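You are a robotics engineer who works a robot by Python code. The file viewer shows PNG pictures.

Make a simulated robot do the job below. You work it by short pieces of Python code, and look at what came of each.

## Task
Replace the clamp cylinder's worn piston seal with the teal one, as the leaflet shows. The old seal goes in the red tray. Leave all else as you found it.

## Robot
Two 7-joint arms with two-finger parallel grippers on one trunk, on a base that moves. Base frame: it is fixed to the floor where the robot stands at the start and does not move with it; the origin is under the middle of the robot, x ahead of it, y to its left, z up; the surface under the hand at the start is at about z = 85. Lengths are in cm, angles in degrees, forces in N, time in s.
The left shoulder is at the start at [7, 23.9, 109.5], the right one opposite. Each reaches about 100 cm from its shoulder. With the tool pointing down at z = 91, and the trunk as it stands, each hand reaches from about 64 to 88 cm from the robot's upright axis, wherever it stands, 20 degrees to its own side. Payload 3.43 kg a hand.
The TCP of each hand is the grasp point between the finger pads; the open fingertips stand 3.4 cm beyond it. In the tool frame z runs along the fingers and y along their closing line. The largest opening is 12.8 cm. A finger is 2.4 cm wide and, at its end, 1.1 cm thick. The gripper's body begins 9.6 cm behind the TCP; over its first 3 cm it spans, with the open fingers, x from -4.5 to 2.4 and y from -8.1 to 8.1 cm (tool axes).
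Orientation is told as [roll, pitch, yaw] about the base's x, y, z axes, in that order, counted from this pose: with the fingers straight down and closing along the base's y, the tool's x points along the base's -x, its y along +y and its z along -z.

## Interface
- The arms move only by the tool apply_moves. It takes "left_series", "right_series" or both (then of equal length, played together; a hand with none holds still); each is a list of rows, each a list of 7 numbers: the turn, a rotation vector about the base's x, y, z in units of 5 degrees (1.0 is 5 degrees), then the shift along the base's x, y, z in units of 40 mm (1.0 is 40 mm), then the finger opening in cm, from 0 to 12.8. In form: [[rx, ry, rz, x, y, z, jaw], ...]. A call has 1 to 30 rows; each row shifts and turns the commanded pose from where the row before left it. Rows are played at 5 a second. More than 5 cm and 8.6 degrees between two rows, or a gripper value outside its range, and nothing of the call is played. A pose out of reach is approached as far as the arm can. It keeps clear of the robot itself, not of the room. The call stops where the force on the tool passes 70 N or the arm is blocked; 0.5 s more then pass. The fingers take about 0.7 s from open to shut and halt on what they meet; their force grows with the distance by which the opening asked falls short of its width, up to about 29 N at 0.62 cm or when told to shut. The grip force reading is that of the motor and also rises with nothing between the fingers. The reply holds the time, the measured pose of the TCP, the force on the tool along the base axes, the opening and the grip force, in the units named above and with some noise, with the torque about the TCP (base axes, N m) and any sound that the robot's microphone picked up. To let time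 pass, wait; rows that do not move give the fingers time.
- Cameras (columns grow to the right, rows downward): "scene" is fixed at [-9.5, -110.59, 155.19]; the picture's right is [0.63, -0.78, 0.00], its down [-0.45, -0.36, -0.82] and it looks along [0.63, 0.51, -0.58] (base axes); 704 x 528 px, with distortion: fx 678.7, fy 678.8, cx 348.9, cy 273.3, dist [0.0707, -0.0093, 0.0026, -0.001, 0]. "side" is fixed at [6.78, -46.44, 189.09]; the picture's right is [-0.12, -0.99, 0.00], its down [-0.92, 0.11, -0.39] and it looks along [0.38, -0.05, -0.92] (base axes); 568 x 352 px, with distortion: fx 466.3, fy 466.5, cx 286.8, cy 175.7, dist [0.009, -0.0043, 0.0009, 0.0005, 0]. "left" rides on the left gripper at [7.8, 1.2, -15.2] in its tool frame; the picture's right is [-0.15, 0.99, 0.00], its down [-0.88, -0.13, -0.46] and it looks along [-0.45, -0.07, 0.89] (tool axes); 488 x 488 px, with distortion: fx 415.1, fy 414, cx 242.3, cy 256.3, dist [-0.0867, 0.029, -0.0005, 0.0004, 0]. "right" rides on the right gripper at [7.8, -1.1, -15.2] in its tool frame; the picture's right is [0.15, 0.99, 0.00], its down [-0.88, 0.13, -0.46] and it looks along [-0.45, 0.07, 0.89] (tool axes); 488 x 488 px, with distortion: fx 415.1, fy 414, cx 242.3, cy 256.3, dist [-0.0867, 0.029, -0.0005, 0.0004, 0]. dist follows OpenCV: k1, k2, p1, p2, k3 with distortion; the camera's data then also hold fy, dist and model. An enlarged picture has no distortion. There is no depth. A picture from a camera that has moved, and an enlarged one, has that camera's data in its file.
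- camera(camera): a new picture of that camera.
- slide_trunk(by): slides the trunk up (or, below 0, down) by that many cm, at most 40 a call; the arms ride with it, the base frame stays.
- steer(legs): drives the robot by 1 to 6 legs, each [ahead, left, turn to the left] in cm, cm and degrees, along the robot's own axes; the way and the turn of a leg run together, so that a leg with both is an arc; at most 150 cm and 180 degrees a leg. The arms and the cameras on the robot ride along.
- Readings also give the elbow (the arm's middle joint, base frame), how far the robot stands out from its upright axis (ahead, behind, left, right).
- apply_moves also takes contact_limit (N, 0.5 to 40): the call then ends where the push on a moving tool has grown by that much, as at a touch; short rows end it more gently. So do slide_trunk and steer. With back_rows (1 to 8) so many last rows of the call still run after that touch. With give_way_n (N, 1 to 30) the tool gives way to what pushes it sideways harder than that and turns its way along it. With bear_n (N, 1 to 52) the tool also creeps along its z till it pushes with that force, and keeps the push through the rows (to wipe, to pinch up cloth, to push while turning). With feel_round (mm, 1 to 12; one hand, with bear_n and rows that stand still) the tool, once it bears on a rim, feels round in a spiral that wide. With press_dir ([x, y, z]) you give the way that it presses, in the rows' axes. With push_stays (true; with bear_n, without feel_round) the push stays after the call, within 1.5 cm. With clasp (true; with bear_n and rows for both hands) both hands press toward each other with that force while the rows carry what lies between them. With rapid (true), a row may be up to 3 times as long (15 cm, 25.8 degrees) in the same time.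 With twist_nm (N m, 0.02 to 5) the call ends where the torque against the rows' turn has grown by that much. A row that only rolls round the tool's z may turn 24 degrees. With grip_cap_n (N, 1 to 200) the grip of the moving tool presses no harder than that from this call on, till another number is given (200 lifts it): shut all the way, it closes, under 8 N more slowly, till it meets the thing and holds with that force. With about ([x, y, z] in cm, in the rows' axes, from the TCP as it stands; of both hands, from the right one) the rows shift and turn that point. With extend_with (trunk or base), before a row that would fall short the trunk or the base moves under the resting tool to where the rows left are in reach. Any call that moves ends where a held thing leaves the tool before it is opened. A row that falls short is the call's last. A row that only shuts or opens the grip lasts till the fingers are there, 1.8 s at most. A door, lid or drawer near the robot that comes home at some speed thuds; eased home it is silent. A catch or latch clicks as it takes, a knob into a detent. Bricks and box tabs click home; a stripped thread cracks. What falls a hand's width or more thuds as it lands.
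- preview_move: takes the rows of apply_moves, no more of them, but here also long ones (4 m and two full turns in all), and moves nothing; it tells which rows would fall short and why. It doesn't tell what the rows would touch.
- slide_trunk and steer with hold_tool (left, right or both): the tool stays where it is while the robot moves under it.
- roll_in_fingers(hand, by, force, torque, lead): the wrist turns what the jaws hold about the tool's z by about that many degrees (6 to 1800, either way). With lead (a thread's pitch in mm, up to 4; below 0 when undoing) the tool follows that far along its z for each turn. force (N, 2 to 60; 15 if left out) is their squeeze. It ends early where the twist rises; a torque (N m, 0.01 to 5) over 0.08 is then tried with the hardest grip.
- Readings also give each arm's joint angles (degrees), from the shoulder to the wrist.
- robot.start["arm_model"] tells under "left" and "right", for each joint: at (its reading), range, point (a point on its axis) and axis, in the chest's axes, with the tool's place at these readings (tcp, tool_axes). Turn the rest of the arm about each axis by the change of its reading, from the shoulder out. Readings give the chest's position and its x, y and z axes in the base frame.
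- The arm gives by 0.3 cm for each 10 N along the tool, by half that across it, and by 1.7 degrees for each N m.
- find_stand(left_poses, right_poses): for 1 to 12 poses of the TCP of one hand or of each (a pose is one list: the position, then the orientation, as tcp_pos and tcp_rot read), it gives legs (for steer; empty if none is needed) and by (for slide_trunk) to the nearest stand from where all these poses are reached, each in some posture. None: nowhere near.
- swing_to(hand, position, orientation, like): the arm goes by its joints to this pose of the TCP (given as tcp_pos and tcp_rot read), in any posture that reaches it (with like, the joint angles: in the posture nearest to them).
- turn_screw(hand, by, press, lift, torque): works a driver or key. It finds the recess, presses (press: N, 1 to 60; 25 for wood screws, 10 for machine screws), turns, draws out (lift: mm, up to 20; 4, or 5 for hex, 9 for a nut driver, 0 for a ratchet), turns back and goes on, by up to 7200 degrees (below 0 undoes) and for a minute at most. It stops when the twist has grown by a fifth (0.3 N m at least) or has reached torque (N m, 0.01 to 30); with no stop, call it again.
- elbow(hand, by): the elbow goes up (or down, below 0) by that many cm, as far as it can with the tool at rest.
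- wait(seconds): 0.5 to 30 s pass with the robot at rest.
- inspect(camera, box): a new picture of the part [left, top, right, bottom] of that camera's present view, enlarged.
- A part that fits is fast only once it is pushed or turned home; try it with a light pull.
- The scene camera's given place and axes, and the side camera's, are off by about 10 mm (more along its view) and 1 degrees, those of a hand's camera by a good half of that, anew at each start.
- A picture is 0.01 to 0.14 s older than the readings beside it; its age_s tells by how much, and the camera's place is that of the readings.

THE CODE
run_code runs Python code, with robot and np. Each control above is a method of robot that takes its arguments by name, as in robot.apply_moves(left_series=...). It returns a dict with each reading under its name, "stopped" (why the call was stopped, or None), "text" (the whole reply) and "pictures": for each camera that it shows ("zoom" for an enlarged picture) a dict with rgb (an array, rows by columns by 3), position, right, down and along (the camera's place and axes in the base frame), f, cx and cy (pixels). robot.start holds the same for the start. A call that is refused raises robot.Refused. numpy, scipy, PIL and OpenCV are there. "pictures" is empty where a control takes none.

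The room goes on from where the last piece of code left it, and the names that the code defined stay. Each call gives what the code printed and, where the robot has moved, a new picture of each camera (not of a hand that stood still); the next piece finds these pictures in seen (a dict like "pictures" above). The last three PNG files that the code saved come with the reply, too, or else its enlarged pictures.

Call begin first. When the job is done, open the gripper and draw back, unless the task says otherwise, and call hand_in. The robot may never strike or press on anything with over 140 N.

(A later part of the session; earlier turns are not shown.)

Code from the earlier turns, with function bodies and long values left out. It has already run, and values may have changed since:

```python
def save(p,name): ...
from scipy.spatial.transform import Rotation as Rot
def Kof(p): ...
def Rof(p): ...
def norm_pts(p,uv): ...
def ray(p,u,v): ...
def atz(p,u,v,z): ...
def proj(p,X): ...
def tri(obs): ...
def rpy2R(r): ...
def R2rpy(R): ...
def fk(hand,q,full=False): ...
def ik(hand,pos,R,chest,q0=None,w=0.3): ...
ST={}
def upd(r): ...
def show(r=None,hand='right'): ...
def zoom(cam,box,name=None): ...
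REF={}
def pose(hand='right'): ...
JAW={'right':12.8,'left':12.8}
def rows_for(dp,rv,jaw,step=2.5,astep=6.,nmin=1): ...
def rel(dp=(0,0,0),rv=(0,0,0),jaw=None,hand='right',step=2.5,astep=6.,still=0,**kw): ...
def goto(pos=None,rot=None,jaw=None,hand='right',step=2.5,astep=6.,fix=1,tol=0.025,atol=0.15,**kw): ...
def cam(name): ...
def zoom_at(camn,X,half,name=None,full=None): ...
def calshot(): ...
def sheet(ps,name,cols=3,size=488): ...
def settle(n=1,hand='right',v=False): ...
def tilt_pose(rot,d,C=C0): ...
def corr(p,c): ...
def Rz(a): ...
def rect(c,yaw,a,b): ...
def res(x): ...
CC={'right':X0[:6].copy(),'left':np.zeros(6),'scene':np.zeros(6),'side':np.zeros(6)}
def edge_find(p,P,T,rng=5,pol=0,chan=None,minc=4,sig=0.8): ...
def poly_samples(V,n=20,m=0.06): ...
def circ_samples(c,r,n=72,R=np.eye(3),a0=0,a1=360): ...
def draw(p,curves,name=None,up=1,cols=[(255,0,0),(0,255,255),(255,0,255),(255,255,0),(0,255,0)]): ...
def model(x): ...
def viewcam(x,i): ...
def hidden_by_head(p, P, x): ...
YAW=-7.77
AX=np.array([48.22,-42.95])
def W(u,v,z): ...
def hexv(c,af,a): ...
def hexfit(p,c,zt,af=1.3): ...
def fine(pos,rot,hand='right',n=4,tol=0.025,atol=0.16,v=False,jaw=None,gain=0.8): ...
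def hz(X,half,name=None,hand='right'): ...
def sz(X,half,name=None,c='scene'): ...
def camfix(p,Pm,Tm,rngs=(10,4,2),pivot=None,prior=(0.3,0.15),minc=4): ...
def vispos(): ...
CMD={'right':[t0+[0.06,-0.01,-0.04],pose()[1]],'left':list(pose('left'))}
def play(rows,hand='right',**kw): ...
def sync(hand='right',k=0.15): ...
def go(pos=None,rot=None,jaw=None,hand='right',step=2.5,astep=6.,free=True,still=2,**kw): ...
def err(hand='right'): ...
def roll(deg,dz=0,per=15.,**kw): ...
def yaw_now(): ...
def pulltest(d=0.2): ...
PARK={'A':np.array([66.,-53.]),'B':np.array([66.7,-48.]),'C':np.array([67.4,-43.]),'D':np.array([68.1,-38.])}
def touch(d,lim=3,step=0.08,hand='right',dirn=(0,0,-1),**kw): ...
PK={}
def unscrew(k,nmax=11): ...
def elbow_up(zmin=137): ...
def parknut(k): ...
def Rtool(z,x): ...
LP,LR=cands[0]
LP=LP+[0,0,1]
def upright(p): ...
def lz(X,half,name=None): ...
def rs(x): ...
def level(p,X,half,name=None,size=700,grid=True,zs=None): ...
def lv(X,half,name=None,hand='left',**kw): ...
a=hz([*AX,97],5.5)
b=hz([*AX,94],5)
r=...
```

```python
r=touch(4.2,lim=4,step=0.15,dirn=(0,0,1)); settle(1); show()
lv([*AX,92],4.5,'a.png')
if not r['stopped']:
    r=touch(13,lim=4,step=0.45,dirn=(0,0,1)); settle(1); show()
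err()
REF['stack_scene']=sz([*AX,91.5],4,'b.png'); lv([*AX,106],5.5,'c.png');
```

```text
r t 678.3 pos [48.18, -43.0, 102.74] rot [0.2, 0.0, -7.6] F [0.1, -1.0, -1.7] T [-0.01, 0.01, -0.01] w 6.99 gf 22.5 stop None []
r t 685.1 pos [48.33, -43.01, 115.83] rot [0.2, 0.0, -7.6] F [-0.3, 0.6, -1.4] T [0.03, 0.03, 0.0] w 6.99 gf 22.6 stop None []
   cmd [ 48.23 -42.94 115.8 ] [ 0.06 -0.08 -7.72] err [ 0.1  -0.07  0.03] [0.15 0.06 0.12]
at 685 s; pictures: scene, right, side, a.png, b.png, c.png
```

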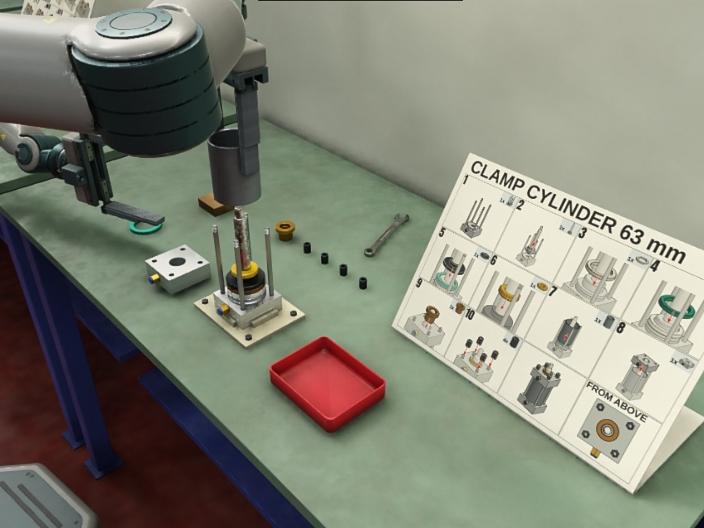

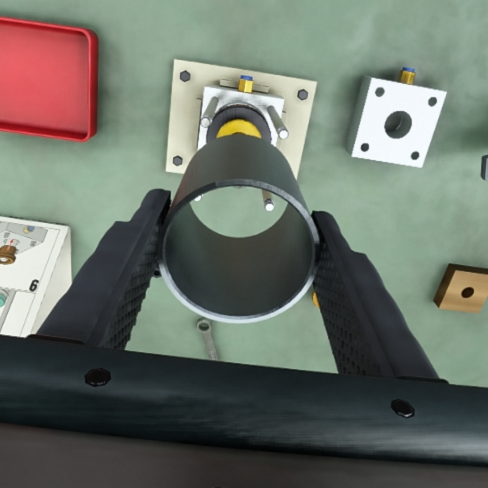

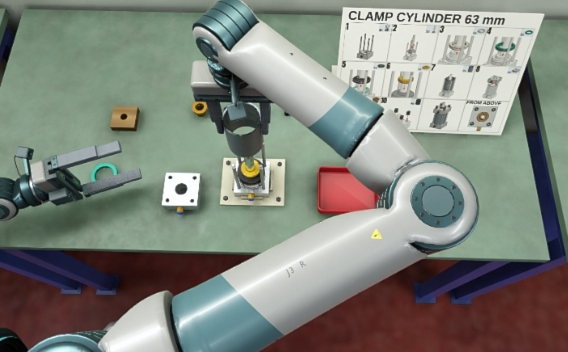

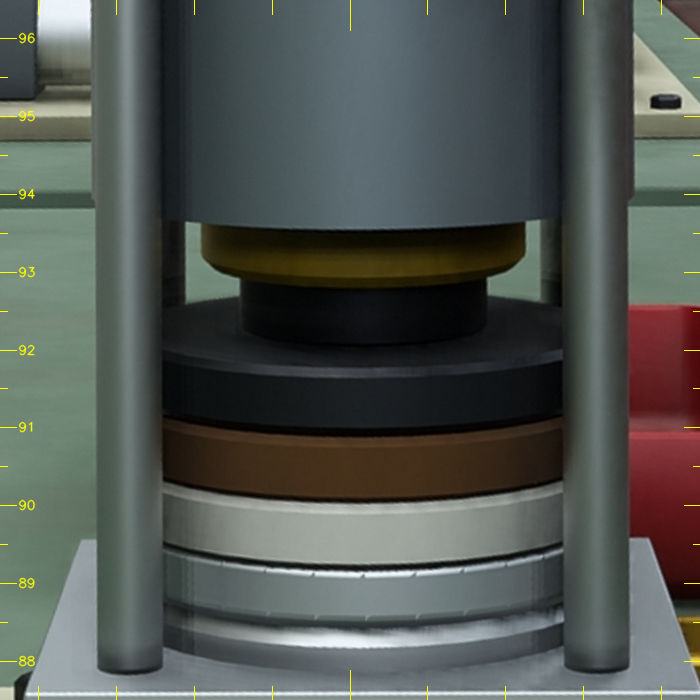

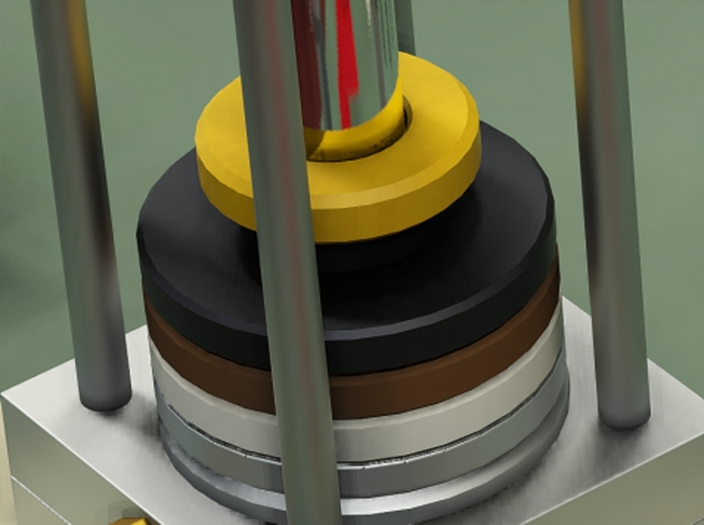

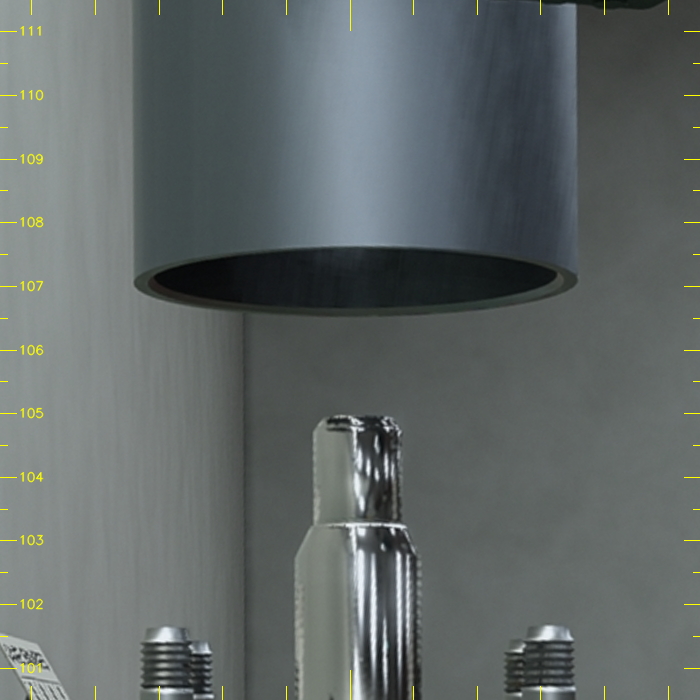

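```python
PARK['tube']=np.array([43.,-81.])
def prev(pos,rot=None,hand='right'):
    p,R=CMD[hand]; Rt=R if rot is None else (rpy2R(rot) if np.ndim(rot)==1 else rot)
    rv=np.degrees(Rot.from_matrix(Rt@R.T).as_rotvec())
    print(robot.preview_move(**{hand+'_series':[list(map(float,np.r_[rv/5,(np.array(pos)-p)/4,JAW[hand]]))]})['text'])
prev([*PARK['tube'],116.5]); prev([*PARK['tube'],93.6])
go([None,None,116.5]); go([*PARK['tube'],116.5]); print(ST['right_elbow'],ST['right_joint angles'])
go([*PARK['tube'],94.6]); err(); print(ST['right_elbow'],ST['right_joint angles'])
r=touch(1.6,lim=3); settle(1); show()
sz([*PARK['tube'],90],8,'a.png');
```

```text
every row is in reach
every row is in reach
[12.31, -66.52, 135.06] [90.6, 87.5, -80.4, 68.6, 86.3, -99.1, -11.3]
   cmd [ 42.99 -80.99  94.61] [ 0.06 -0.08 -7.75] err [-0.05  0.03  0.05] [-0.06 -0.01 -0.15]
[14.78, -65.92, 131.25] [66.5, 83.2, -90.8, 63.1, 98.9, -66.8, -13.9]
STOPPED: stopped in row 17 (right hand): the force on the tool changed by as much as was asked; the commanded pose now lies on the row's line, as far along as the tool got
r t 696.2 pos [42.97, -81.03, 93.53] rot [0.0, -0.1, -7.8] F [-0.8, 0.4, -0.8] T [0.02, 0.01, -0.03] w 6.99 gf 22.8 stop None []
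at 696 s; pictures: scene, right, side, a.png
```

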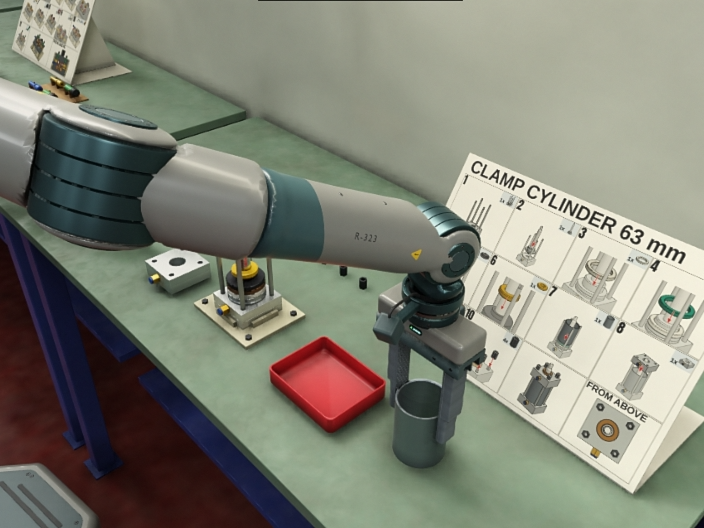

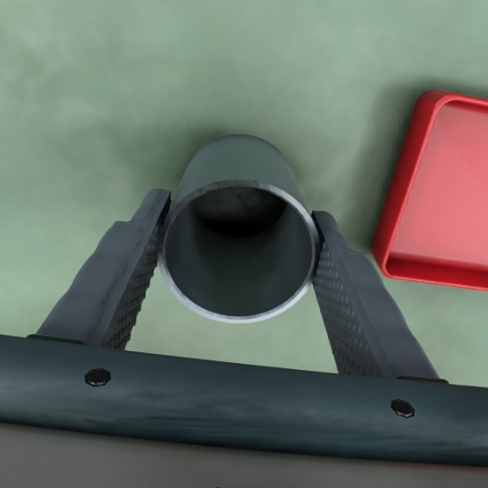

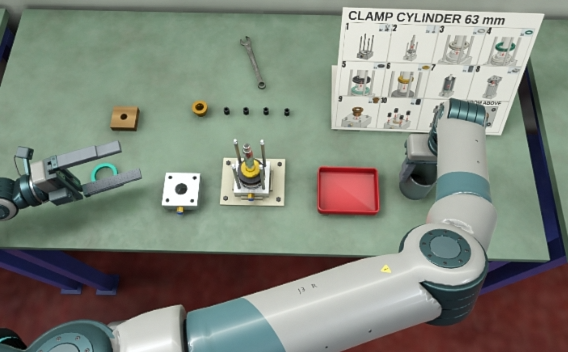

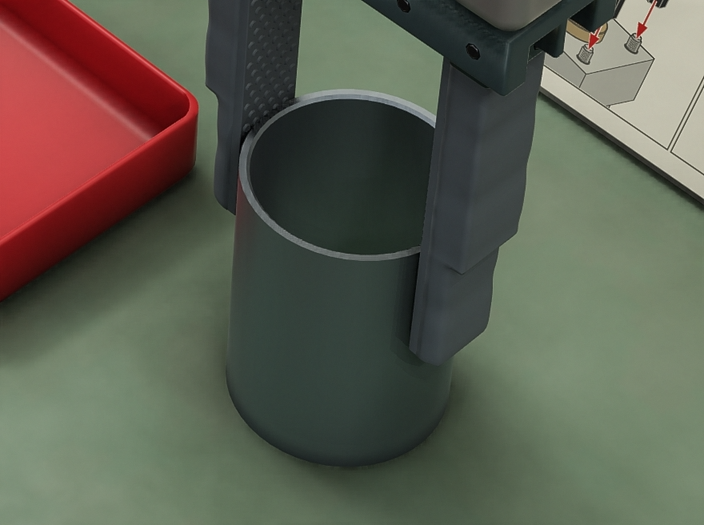

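```python
rel([0,0,-0.03],still=1); PK['tube']=np.array(ST['right_tcp_pos'])
rel(jaw=7.3,still=1); rel(jaw=8.2,still=1); rel([0,0,5.5],step=0.8); go([None,None,112.5])
go([*AX,112.5],[0,0,YAW],jaw=5.4); err(); print(ST['right_elbow'])
REF['stack_top']=hz([*AX,93],5.5,'a.png')
REF['stack_lv']=lv([*AX,91.5],4.5,'b.png')
lv([*AX,121],5,'c.png');
```

```text
cmd [ 48.2  -42.95 112.53] [-0.03  0.   -7.82] err [-0.13 -0.    0.2 ] [-0.17  0.02 -0.28]
[21.94, -64.16, 133.58]
at 706 s; pictures: scene, right, side, a.png, b.png, c.png
```

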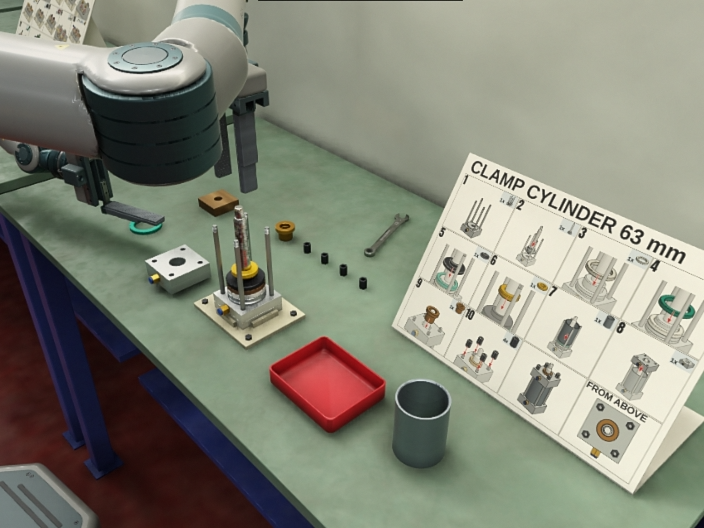

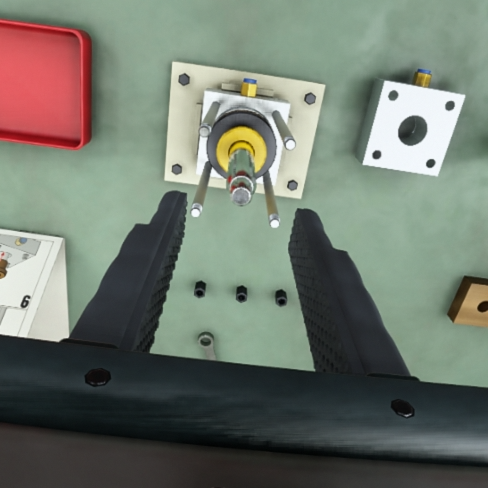

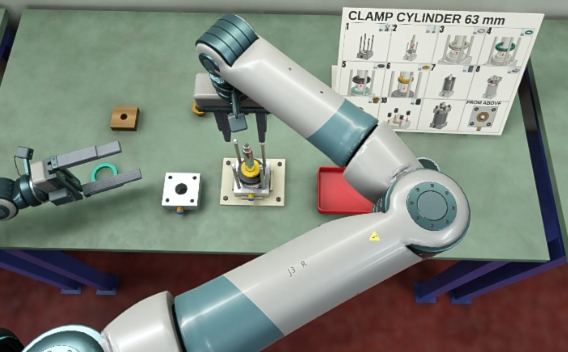

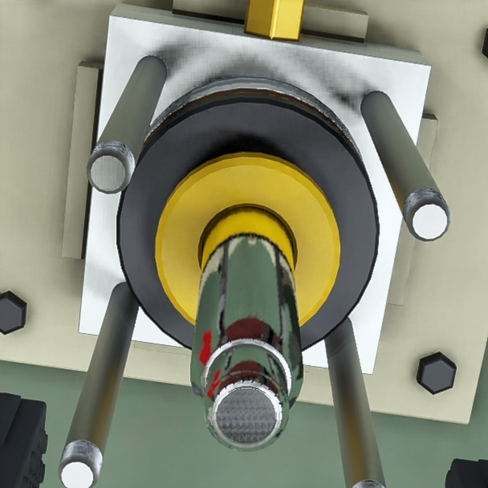

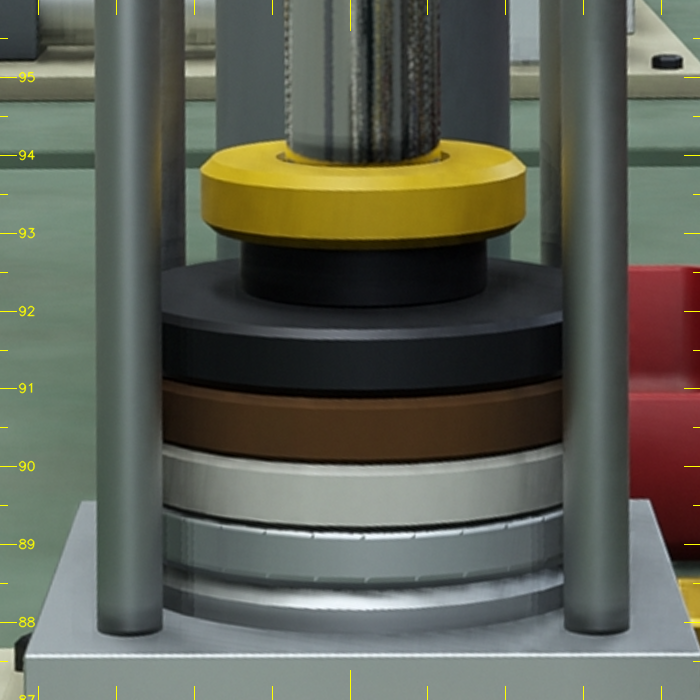

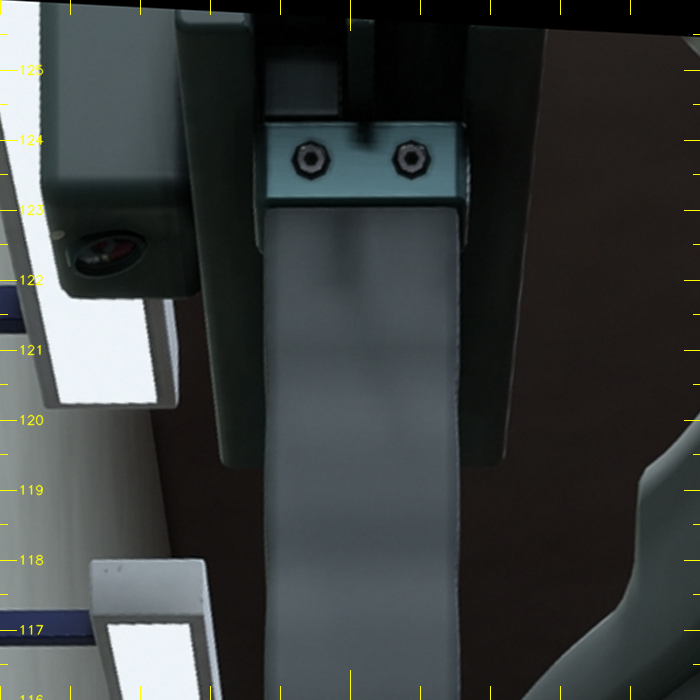

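```python
go([*AX,107],[0,0,YAW],jaw=5.2); go([*AX,102],contact_limit=5); err()
r=go([*AX,96.5],step=0.5,contact_limit=4); show()
if not r['stopped']:
    lv([*AX,93],4.5,'a.png')
    rel(jaw=0,still=5,grip_cap_n=12); show(); err()
    REF['yel_in_hand']=zoom('right',[150,120,330,300]); REF['yel_in_hand_pose']=pose()
    r=touch(1.0,lim=4,step=0.1,dirn=(0,0,1)); settle(1); show()
lv([*AX,93],4.5,'b.png'); save(REF['yel_in_hand'],'c.png')
```

```text
cmd [ 48.21 -42.94 102.04] [-0.03  0.03 -7.86] err [-0.05  0.04  0.22] [-0.06  0.08 -0.24]
r t 712.3 pos [48.17, -42.92, 96.55] rot [-0.1, 0.1, -8.1] F [-0.1, 0.4, 1.1] T [0.0, 0.03, 0.03] w 5.16 gf 0.0 stop None []
r t 714.3 pos [48.19, -42.91, 96.55] rot [0.0, 0.1, -8.1] F [0.1, 0.6, -0.1] T [0.0, 0.01, 0.03] w 4.12 gf 11.3 stop None []
   cmd [ 48.21 -42.95  96.51] [-0.04  0.04 -7.9 ] err [-0.02  0.04  0.04] [ 0.05  0.06 -0.2 ]
r t 717.2 pos [48.28, -42.97, 97.5] rot [0.0, 0.1, -8.1] F [0.1, -0.4, -0.4] T [0.03, -0.02, 0.01] w 4.12 gf 10.8 stop None []
at 717 s; pictures: scene, right, side, a.png, b.png, c.png
```

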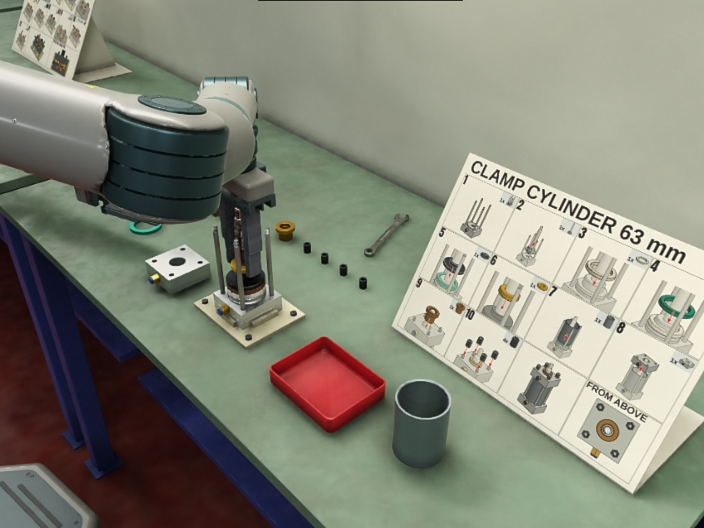

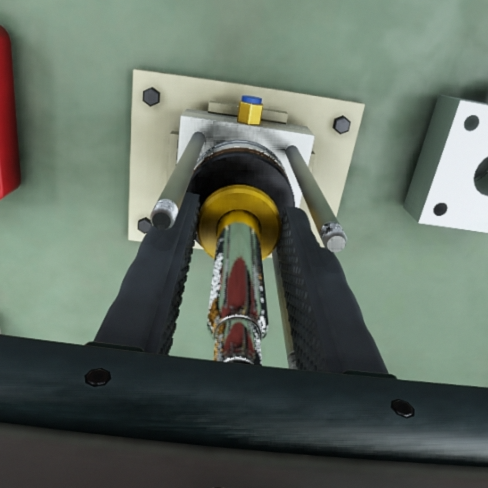

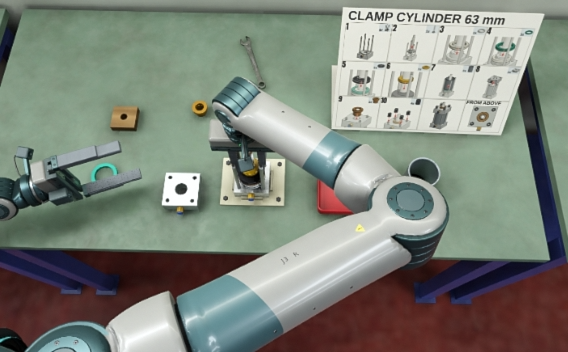

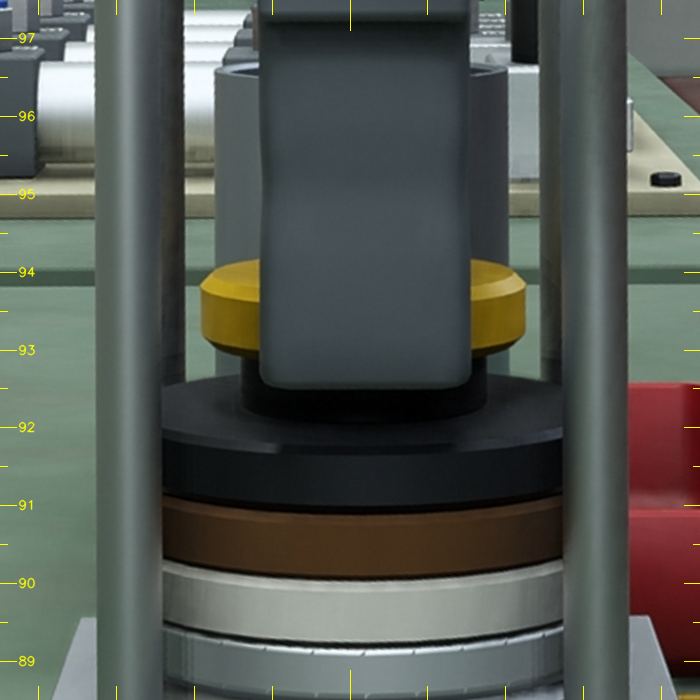

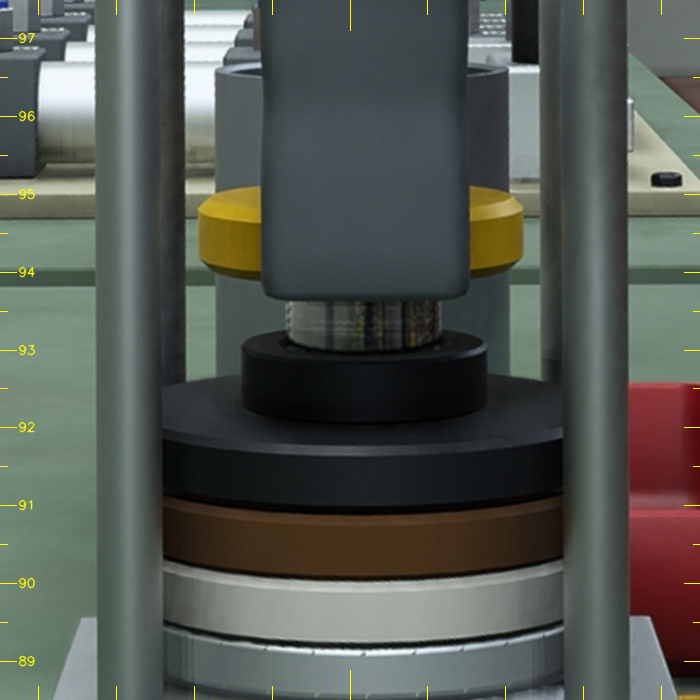

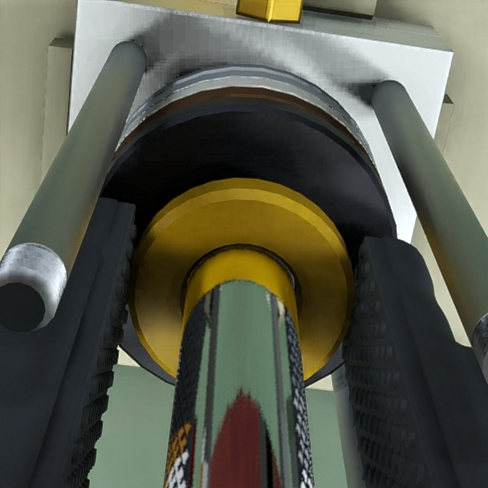

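```python
r=touch(13.5,lim=3,step=0.35,dirn=(0,0,1)); settle(1); show()
lv([*AX,105],5,'a.png')
if not r['stopped']:
    PARK['yel']=np.array([61.,-30.5])
    go([None,None,112]); go([*PARK['yel'],112]); elbow_up()
    go([*PARK['yel'],89.3],contact_limit=6); err(); print(ST['right_elbow'])
    r=touch(1.4,lim=2.5); settle(1); show()
    hz([*PARK['yel'],85.8],4,'b.png')
```

```text
r t 726.5 pos [48.41, -42.87, 111.09] rot [0.0, 0.1, -8.1] F [-0.4, -0.3, -0.3] T [0.03, 0.0, 0.03] w 4.12 gf 12.1 stop None []
   cmd [ 61.   -30.5   89.34] [-0.02  0.06 -7.98] err [-0.   -0.02  0.26] [ 0.03  0.03 -0.12]
[37.76, -52.51, 126.11]
STOPPED: stopped in row 17 (right hand): the force on the tool changed by as much as was asked; the commanded pose now lies on the row's line, as far along as the tool got
r t 744.7 pos [61.1, -30.43, 88.38] rot [0.0, 0.0, -8.1] F [0.3, 0.1, 0.3] T [0.01, -0.02, 0.04] w 4.12 gf 11.1 stop None []
at 745 s; pictures: scene, right, side, a.png, b.png
```

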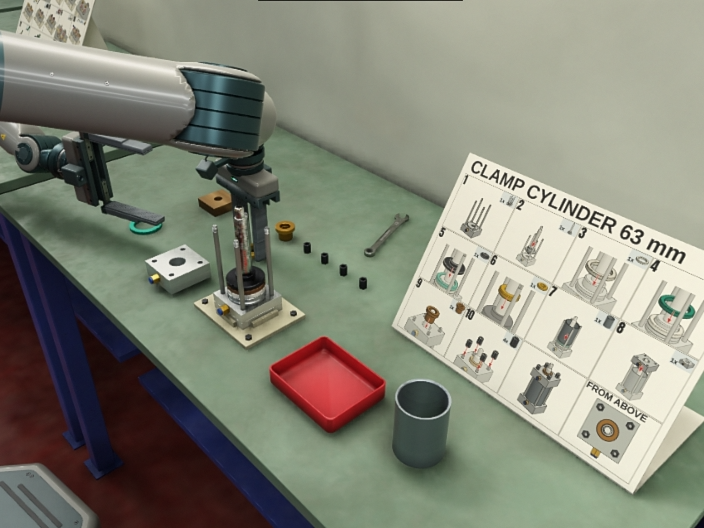

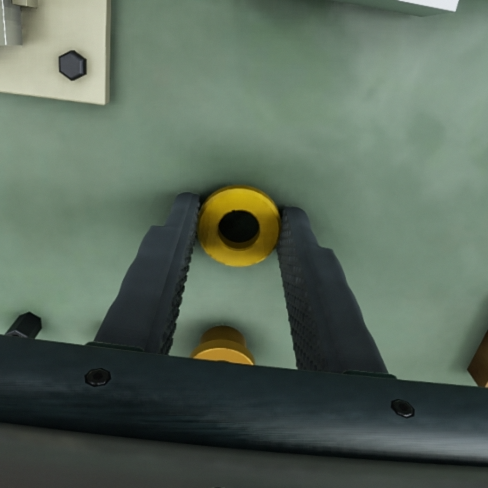

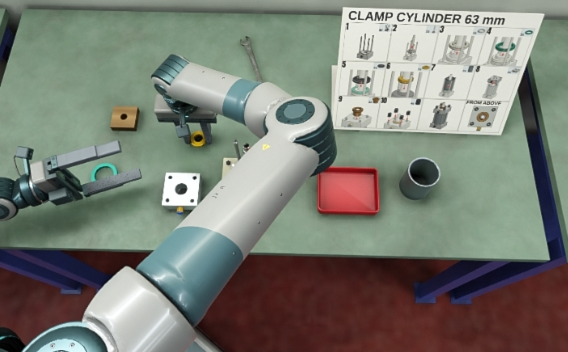

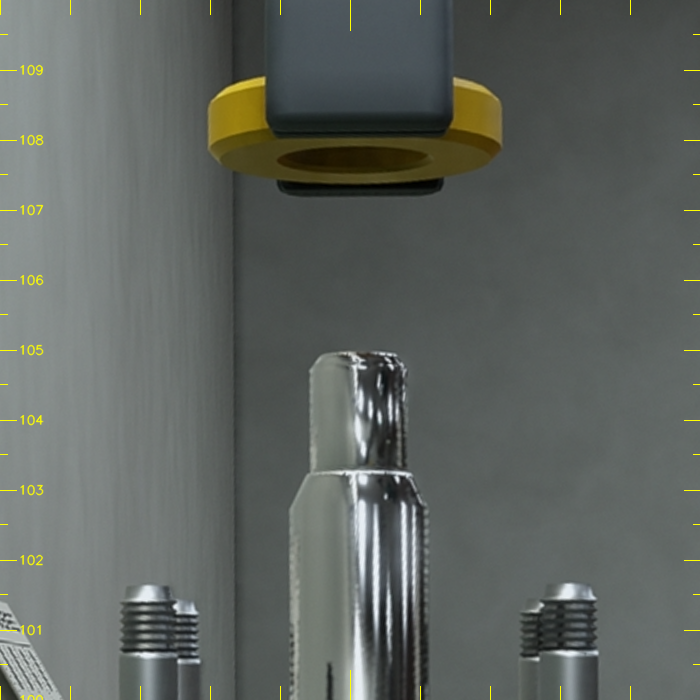

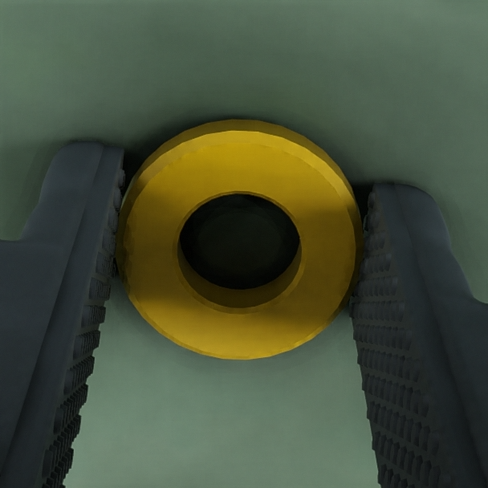

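```python
PK['yel']=np.array(ST['right_tcp_pos'])
rel([0,0,0.04]); rel(jaw=4.45,still=1); rel(jaw=5.2,still=1); rel([0,0,2],step=0.6); go([None,None,112])
go([*AX,112],[0,0,YAW],jaw=7.3); go([*AX,107]); go([*AX,102],contact_limit=5); err()
r=go([*AX,96.5],step=0.5,contact_limit=4); show()
r=touch(2.15,lim=2.5,step=0.07); settle(1); show(); err()
lv([*AX,92],4.5,'a.png'); lv([*AX,105],4.5,'b.png');
```

```text
cmd [ 48.23 -42.97 101.99] [ 0.   -0.05 -7.67] err [ 0.04 -0.1  -0.06] [-0.01 -0.05  0.07]
r t 760.9 pos [48.2, -43.05, 96.43] rot [0.0, -0.1, -7.6] F [-0.1, 0.6, 0.6] T [-0.04, -0.03, 0.0] w 7.3 gf 0.0 stop None []
STOPPED: stopped in row 17 (right hand): the force on the tool changed by as much as was asked; the commanded pose now lies on the row's line, as far along as the tool got
r t 765.3 pos [48.27, -42.89, 95.62] rot [0.0, -0.2, -7.6] F [-1.0, 0.8, 0.9] T [-0.01, -0.01, 0.0] w 7.3 gf 0.1 stop None []
   cmd [ 48.22 -42.96  95.62] [ 0.   -0.06 -7.66] err [0.05 0.07 0.  ] [-0.02 -0.14  0.06]
at 765 s; pictures: scene, right, side, a.png, b.png
```

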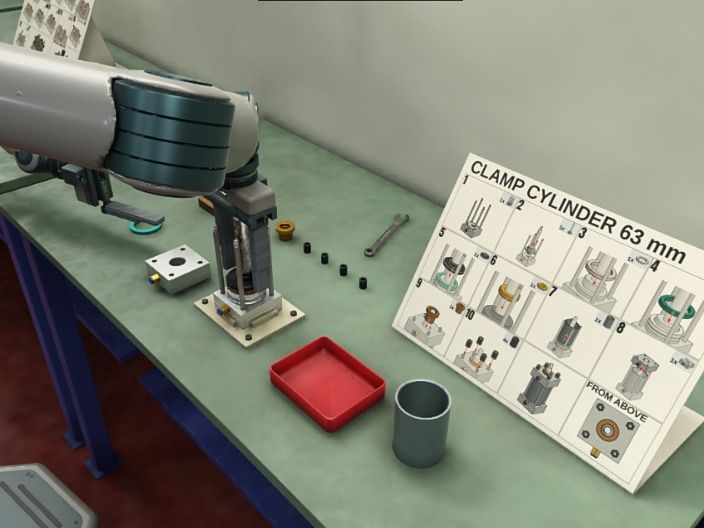

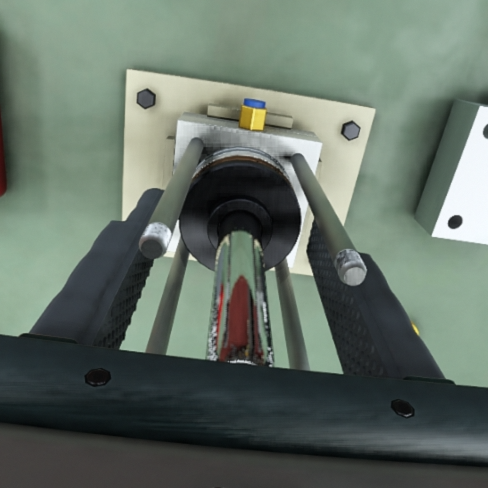

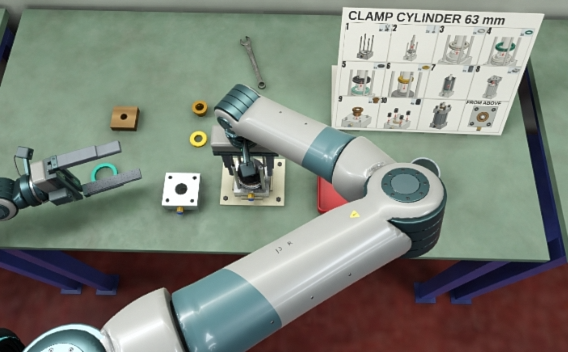

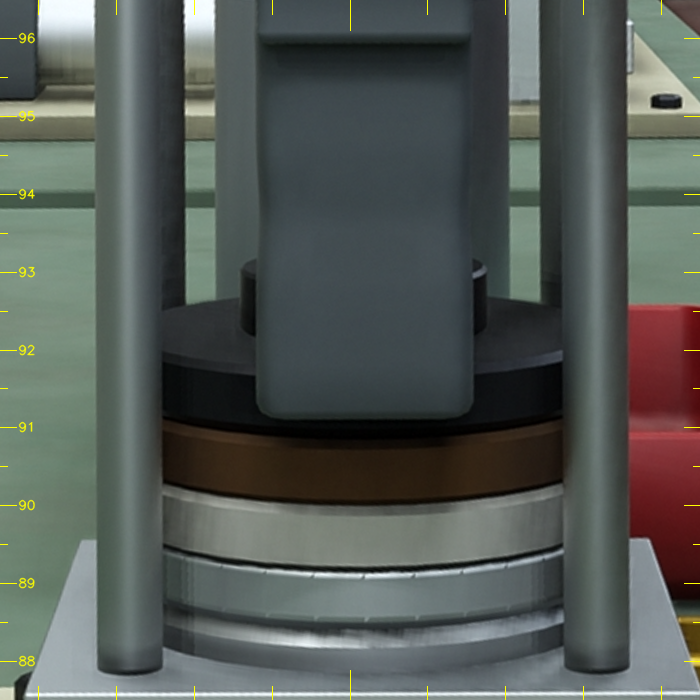

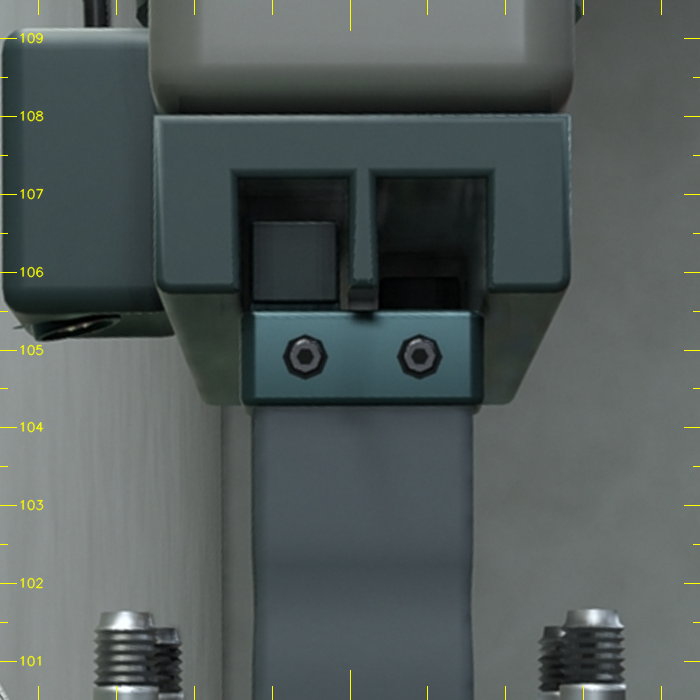

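```python
go([*AX,96.6],[0,0,YAW],step=0.4); rel(jaw=4.0,still=2)
r=go([*AX,95.95],step=0.15,contact_limit=3); show(); err()
lv([*AX,92.5],4.5,'a.png')
rel(jaw=0,still=5,grip_cap_n=15); show(); err()
REF['blk_in_hand']=zoom('right',[150,120,330,300]); REF['blk_in_hand_pose']=pose()
r=touch(1.5,lim=4,step=0.1,dirn=(0,0,1)); settle(1); show()
lv([*AX,92.5],4.5,'b.png'); sz([*AX,92],4,'c.png');
```

```text
r t 770.8 pos [48.11, -43.08, 95.85] rot [0.1, 0.0, -7.6] F [-0.4, 0.3, 0.2] T [-0.02, -0.03, -0.03] w 4.03 gf 0.1 stop None []
   cmd [ 48.2  -42.97  95.94] [ 0.02 -0.01 -7.72] err [-0.09 -0.11 -0.09] [0.09 0.   0.12]
r t 772.6 pos [48.14, -43.07, 95.85] rot [0.0, 0.0, -7.6] F [-0.5, 1.3, 0.5] T [0.05, 0.06, 0.04] w 3.12 gf 13.9 stop None []
   cmd [ 48.2  -42.97  95.94] [ 0.02 -0.01 -7.72] err [-0.06 -0.1  -0.09] [-0.01  0.01  0.12]
STOPPED: stopped in row 3 (right hand): the force on the tool changed by as much as was asked; the commanded pose now lies on the row's line, as far along as the tool got
r t 774.2 pos [48.16, -43.08, 95.85] rot [-0.1, -0.1, -7.6] F [1.2, -0.6, 1.5] T [0.07, 0.03, 0.01] w 3.12 gf 13.0 stop None []
at 774 s; pictures: scene, right, side, a.png, b.png, c.png
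```

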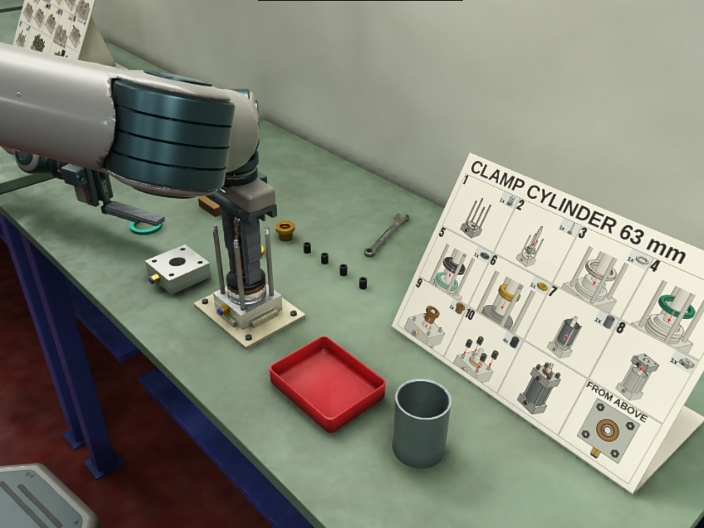

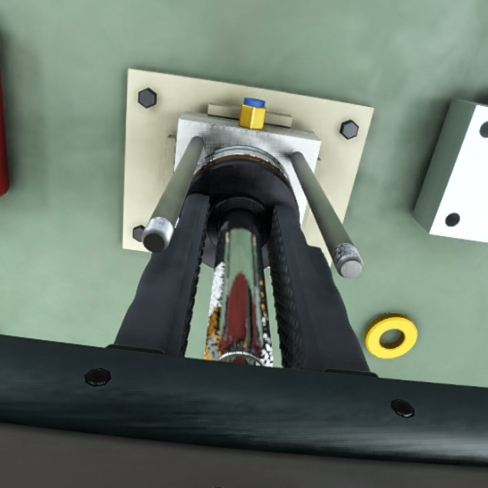

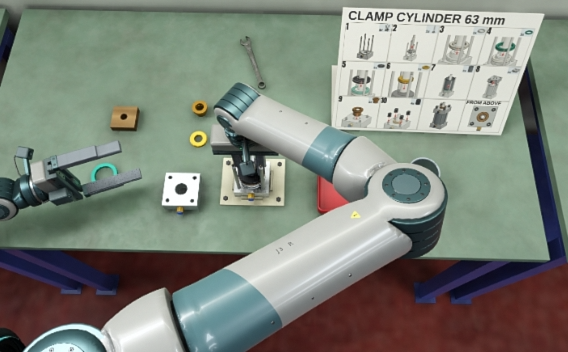

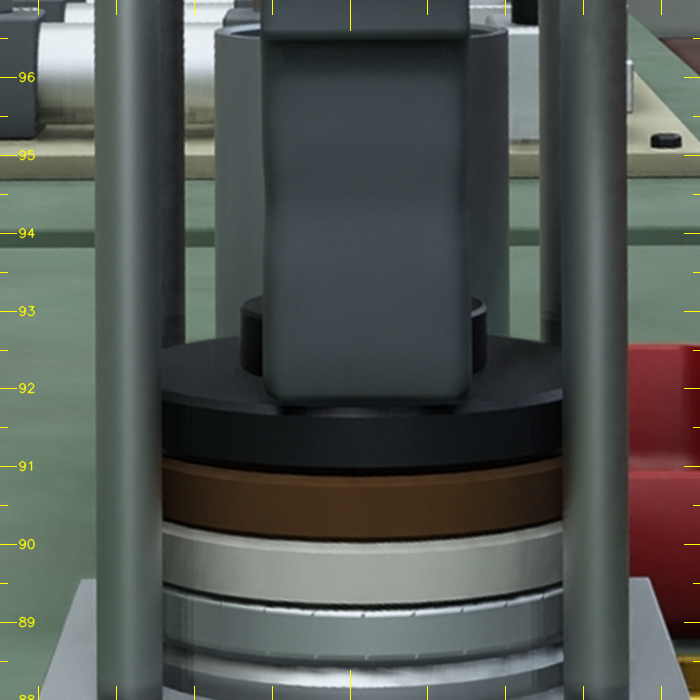

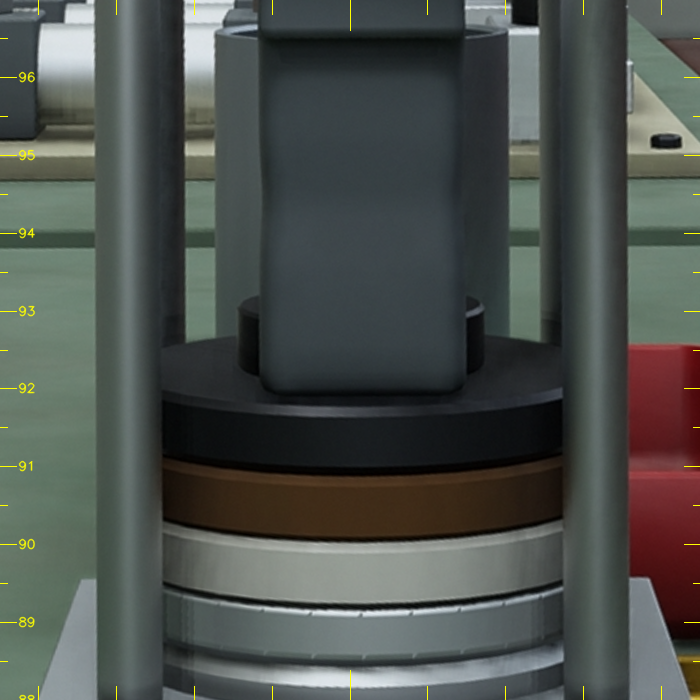

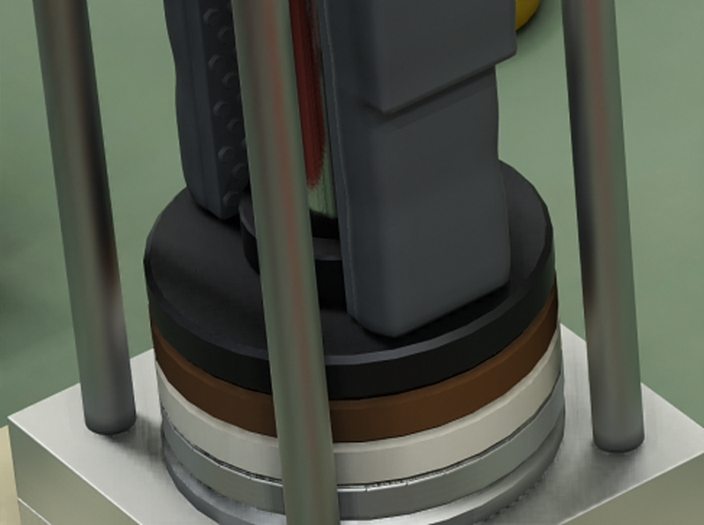

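```python
for i in range(7):
    r=rel([0,0,0.08],still=4); show()
    if r['right_contact_force'][2]<-9: break
lv([*AX,91.5],4.5,'b.png'); sz([*AX,92],4,'c.png');
```

```text
r t 775.8 pos [48.08, -43.07, 95.85] rot [0.0, -0.1, -7.6] F [0.3, 1.5, -1.2] T [0.03, -0.05, -0.01] w 3.12 gf 14.0 stop None []
r t 776.9 pos [48.22, -42.89, 95.98] rot [-0.1, -0.1, -7.6] F [0.0, 0.0, -3.5] T [-0.03, -0.03, -0.02] w 3.12 gf 13.2 stop None []
r t 778.0 pos [48.3, -42.89, 95.99] rot [-0.1, -0.1, -7.6] F [0.0, 0.2, -4.8] T [-0.02, 0.01, -0.01] w 3.12 gf 14.3 stop None []
r t 779.1 pos [48.3, -42.89, 95.98] rot [-0.1, -0.1, -7.6] F [-0.3, 0.4, -5.2] T [-0.03, -0.05, 0.0] w 3.12 gf 13.5 stop None []
r t 780.2 pos [48.31, -42.84, 96.19] rot [-0.1, -0.1, -7.6] F [-0.7, -0.2, -5.3] T [0.04, 0.0, -0.03] w 3.12 gf 13.8 stop None []
r t 781.3 pos [48.13, -43.07, 96.31] rot [0.0, -0.1, -7.6] F [1.5, 0.3, -4.7] T [0.01, 0.01, -0.01] w 3.12 gf 12.9 stop None []
r t 782.4 pos [48.13, -43.07, 96.31] rot [0.0, -0.1, -7.6] F [0.1, 0.6, -5.0] T [0.03, -0.01, 0.04] w 3.12 gf 13.9 stop None []
at 782 s; pictures: scene, right, side, b.png, c.png
```

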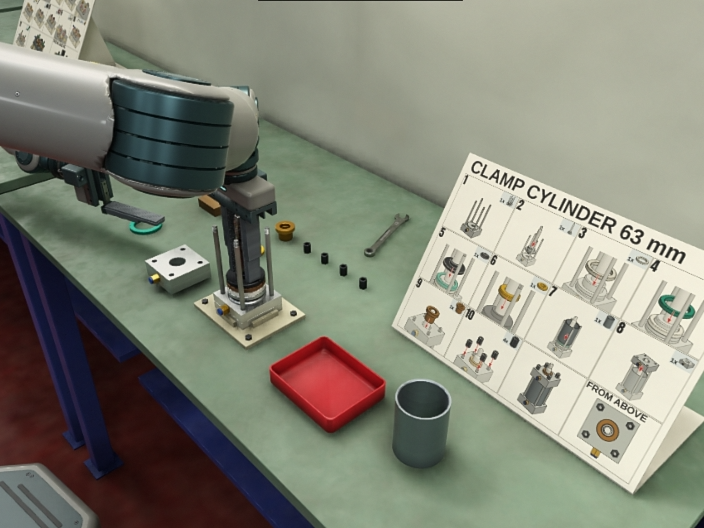

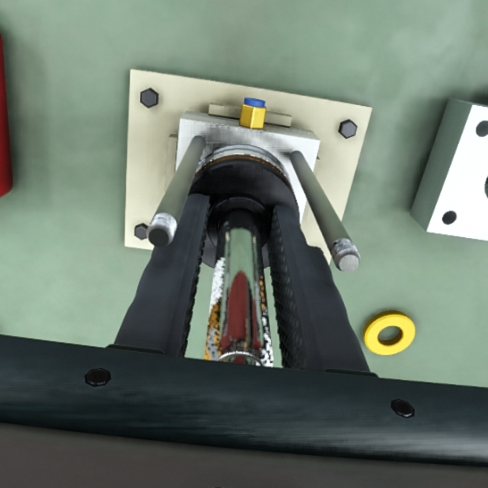

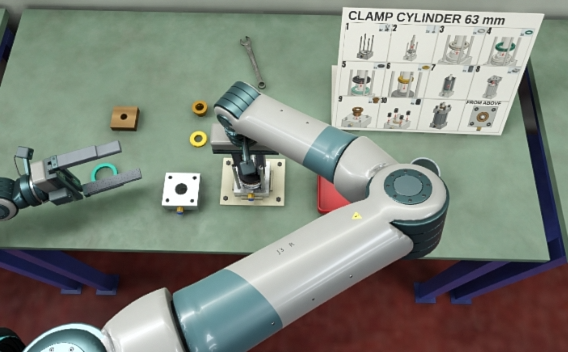

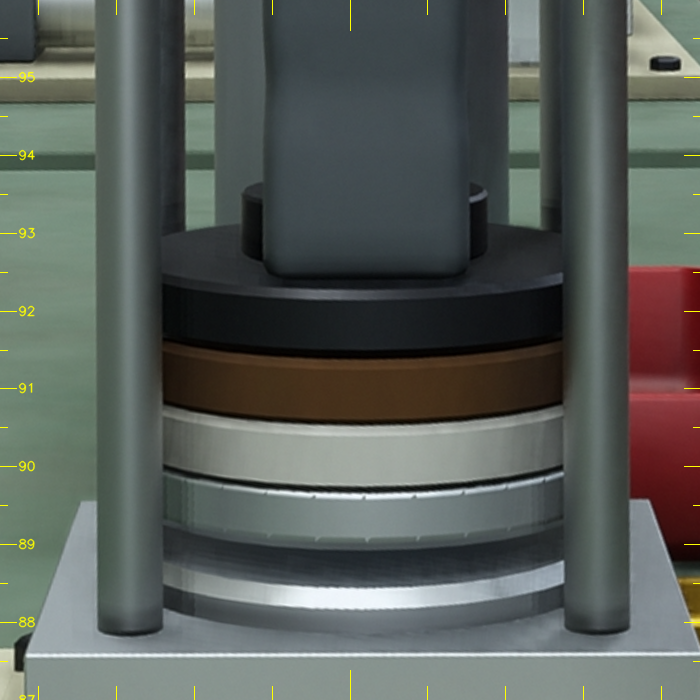

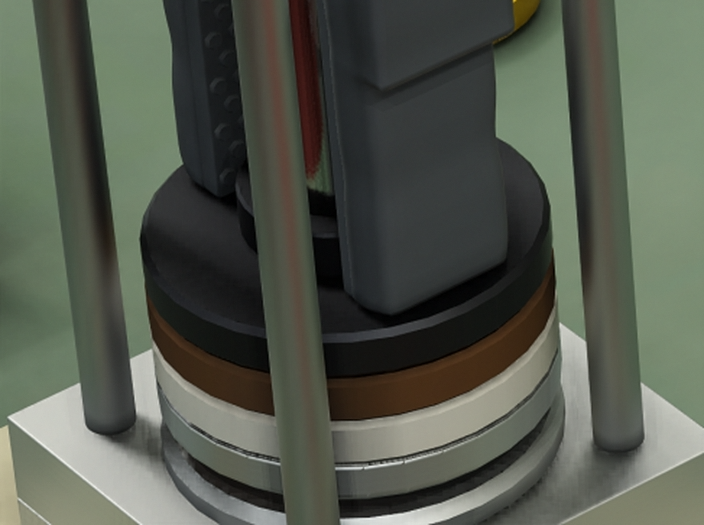

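```python
for i in range(9):
    r=rel([0,0,-0.08],still=3); show()
    if r['right_contact_force'][2]>-1: break
rel(jaw=3.5,still=1); rel(jaw=4.0,still=1); show()
go([*AX,97],[0,0,YAW],step=0.4); go([*AX,112],step=1.5)
sS=corr(robot.start['pictures']['scene'],CC['scene']); sD=corr(robot.start['pictures']['side'],CC['side'])
LC={}
for n,a,b in [('tl',(470,153),(344,8)),('bl',(393,325),(334,129)),('br',(634,493),(503,136))]:
    LC[n],e=tri([(sS,*a),(sD,*b)]); print(n,LC[n],e)
lv([*AX,91.5],4.5,'a.png');
```

```text
r t 783.3 pos [48.13, -43.07, 96.31] rot [0.0, -0.1, -7.6] F [0.0, 0.4, -4.9] T [0.04, -0.03, -0.02] w 3.12 gf 13.3 stop None []
r t 784.2 pos [48.27, -42.99, 96.26] rot [-0.1, -0.1, -7.6] F [-0.4, 0.7, -5.0] T [0.02, 0.01, 0.0] w 3.12 gf 12.9 stop None []
r t 785.1 pos [48.33, -42.92, 96.17] rot [-0.1, -0.1, -7.6] F [0.4, -0.2, -4.0] T [-0.03, 0.02, -0.04] w 3.12 gf 14.0 stop None []
r t 786.0 pos [48.27, -42.86, 95.96] rot [-0.1, -0.1, -7.6] F [0.5, -0.1, -4.9] T [0.02, 0.02, 0.01] w 3.12 gf 13.7 stop None []
r t 786.9 pos [48.24, -43.15, 95.88] rot [0.0, -0.1, -7.6] F [0.0, 0.4, -4.7] T [0.03, 0.0, 0.01] w 3.12 gf 13.8 stop None []
r t 787.8 pos [48.19, -43.02, 95.83] rot [0.0, -0.1, -7.7] F [0.4, -0.5, -4.5] T [0.0, 0.01, 0.01] w 3.12 gf 13.8 stop None []
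r t 788.7 pos [48.22, -43.01, 95.82] rot [0.0, -0.1, -7.6] F [0.3, 0.1, -2.3] T [-0.02, 0.01, -0.03] w 3.12 gf 14.1 stop None []
r t 789.6 pos [48.21, -43.01, 95.82] rot [-0.1, -0.1, -7.6] F [-0.7, -1.7, 1.2] T [0.0, 0.01, 0.03] w 3.12 gf 14.0 stop None []
r t 791.9 pos [48.31, -42.93, 95.86] rot [0.0, 0.1, -7.5] F [0.5, -1.0, 2.8] T [-0.07, -0.03, -0.04] w 3.93 gf 0.1 stop None []
tl [ 74.62 -66.13 111.62] [0.037, 0.037]
bl [ 59.65 -64.14  86.33] [0.048, 0.048]
br [  52.99 -105.16   86.34] [0.063, 0.063]
at 796 s; pictures: scene, right, side, a.png
```

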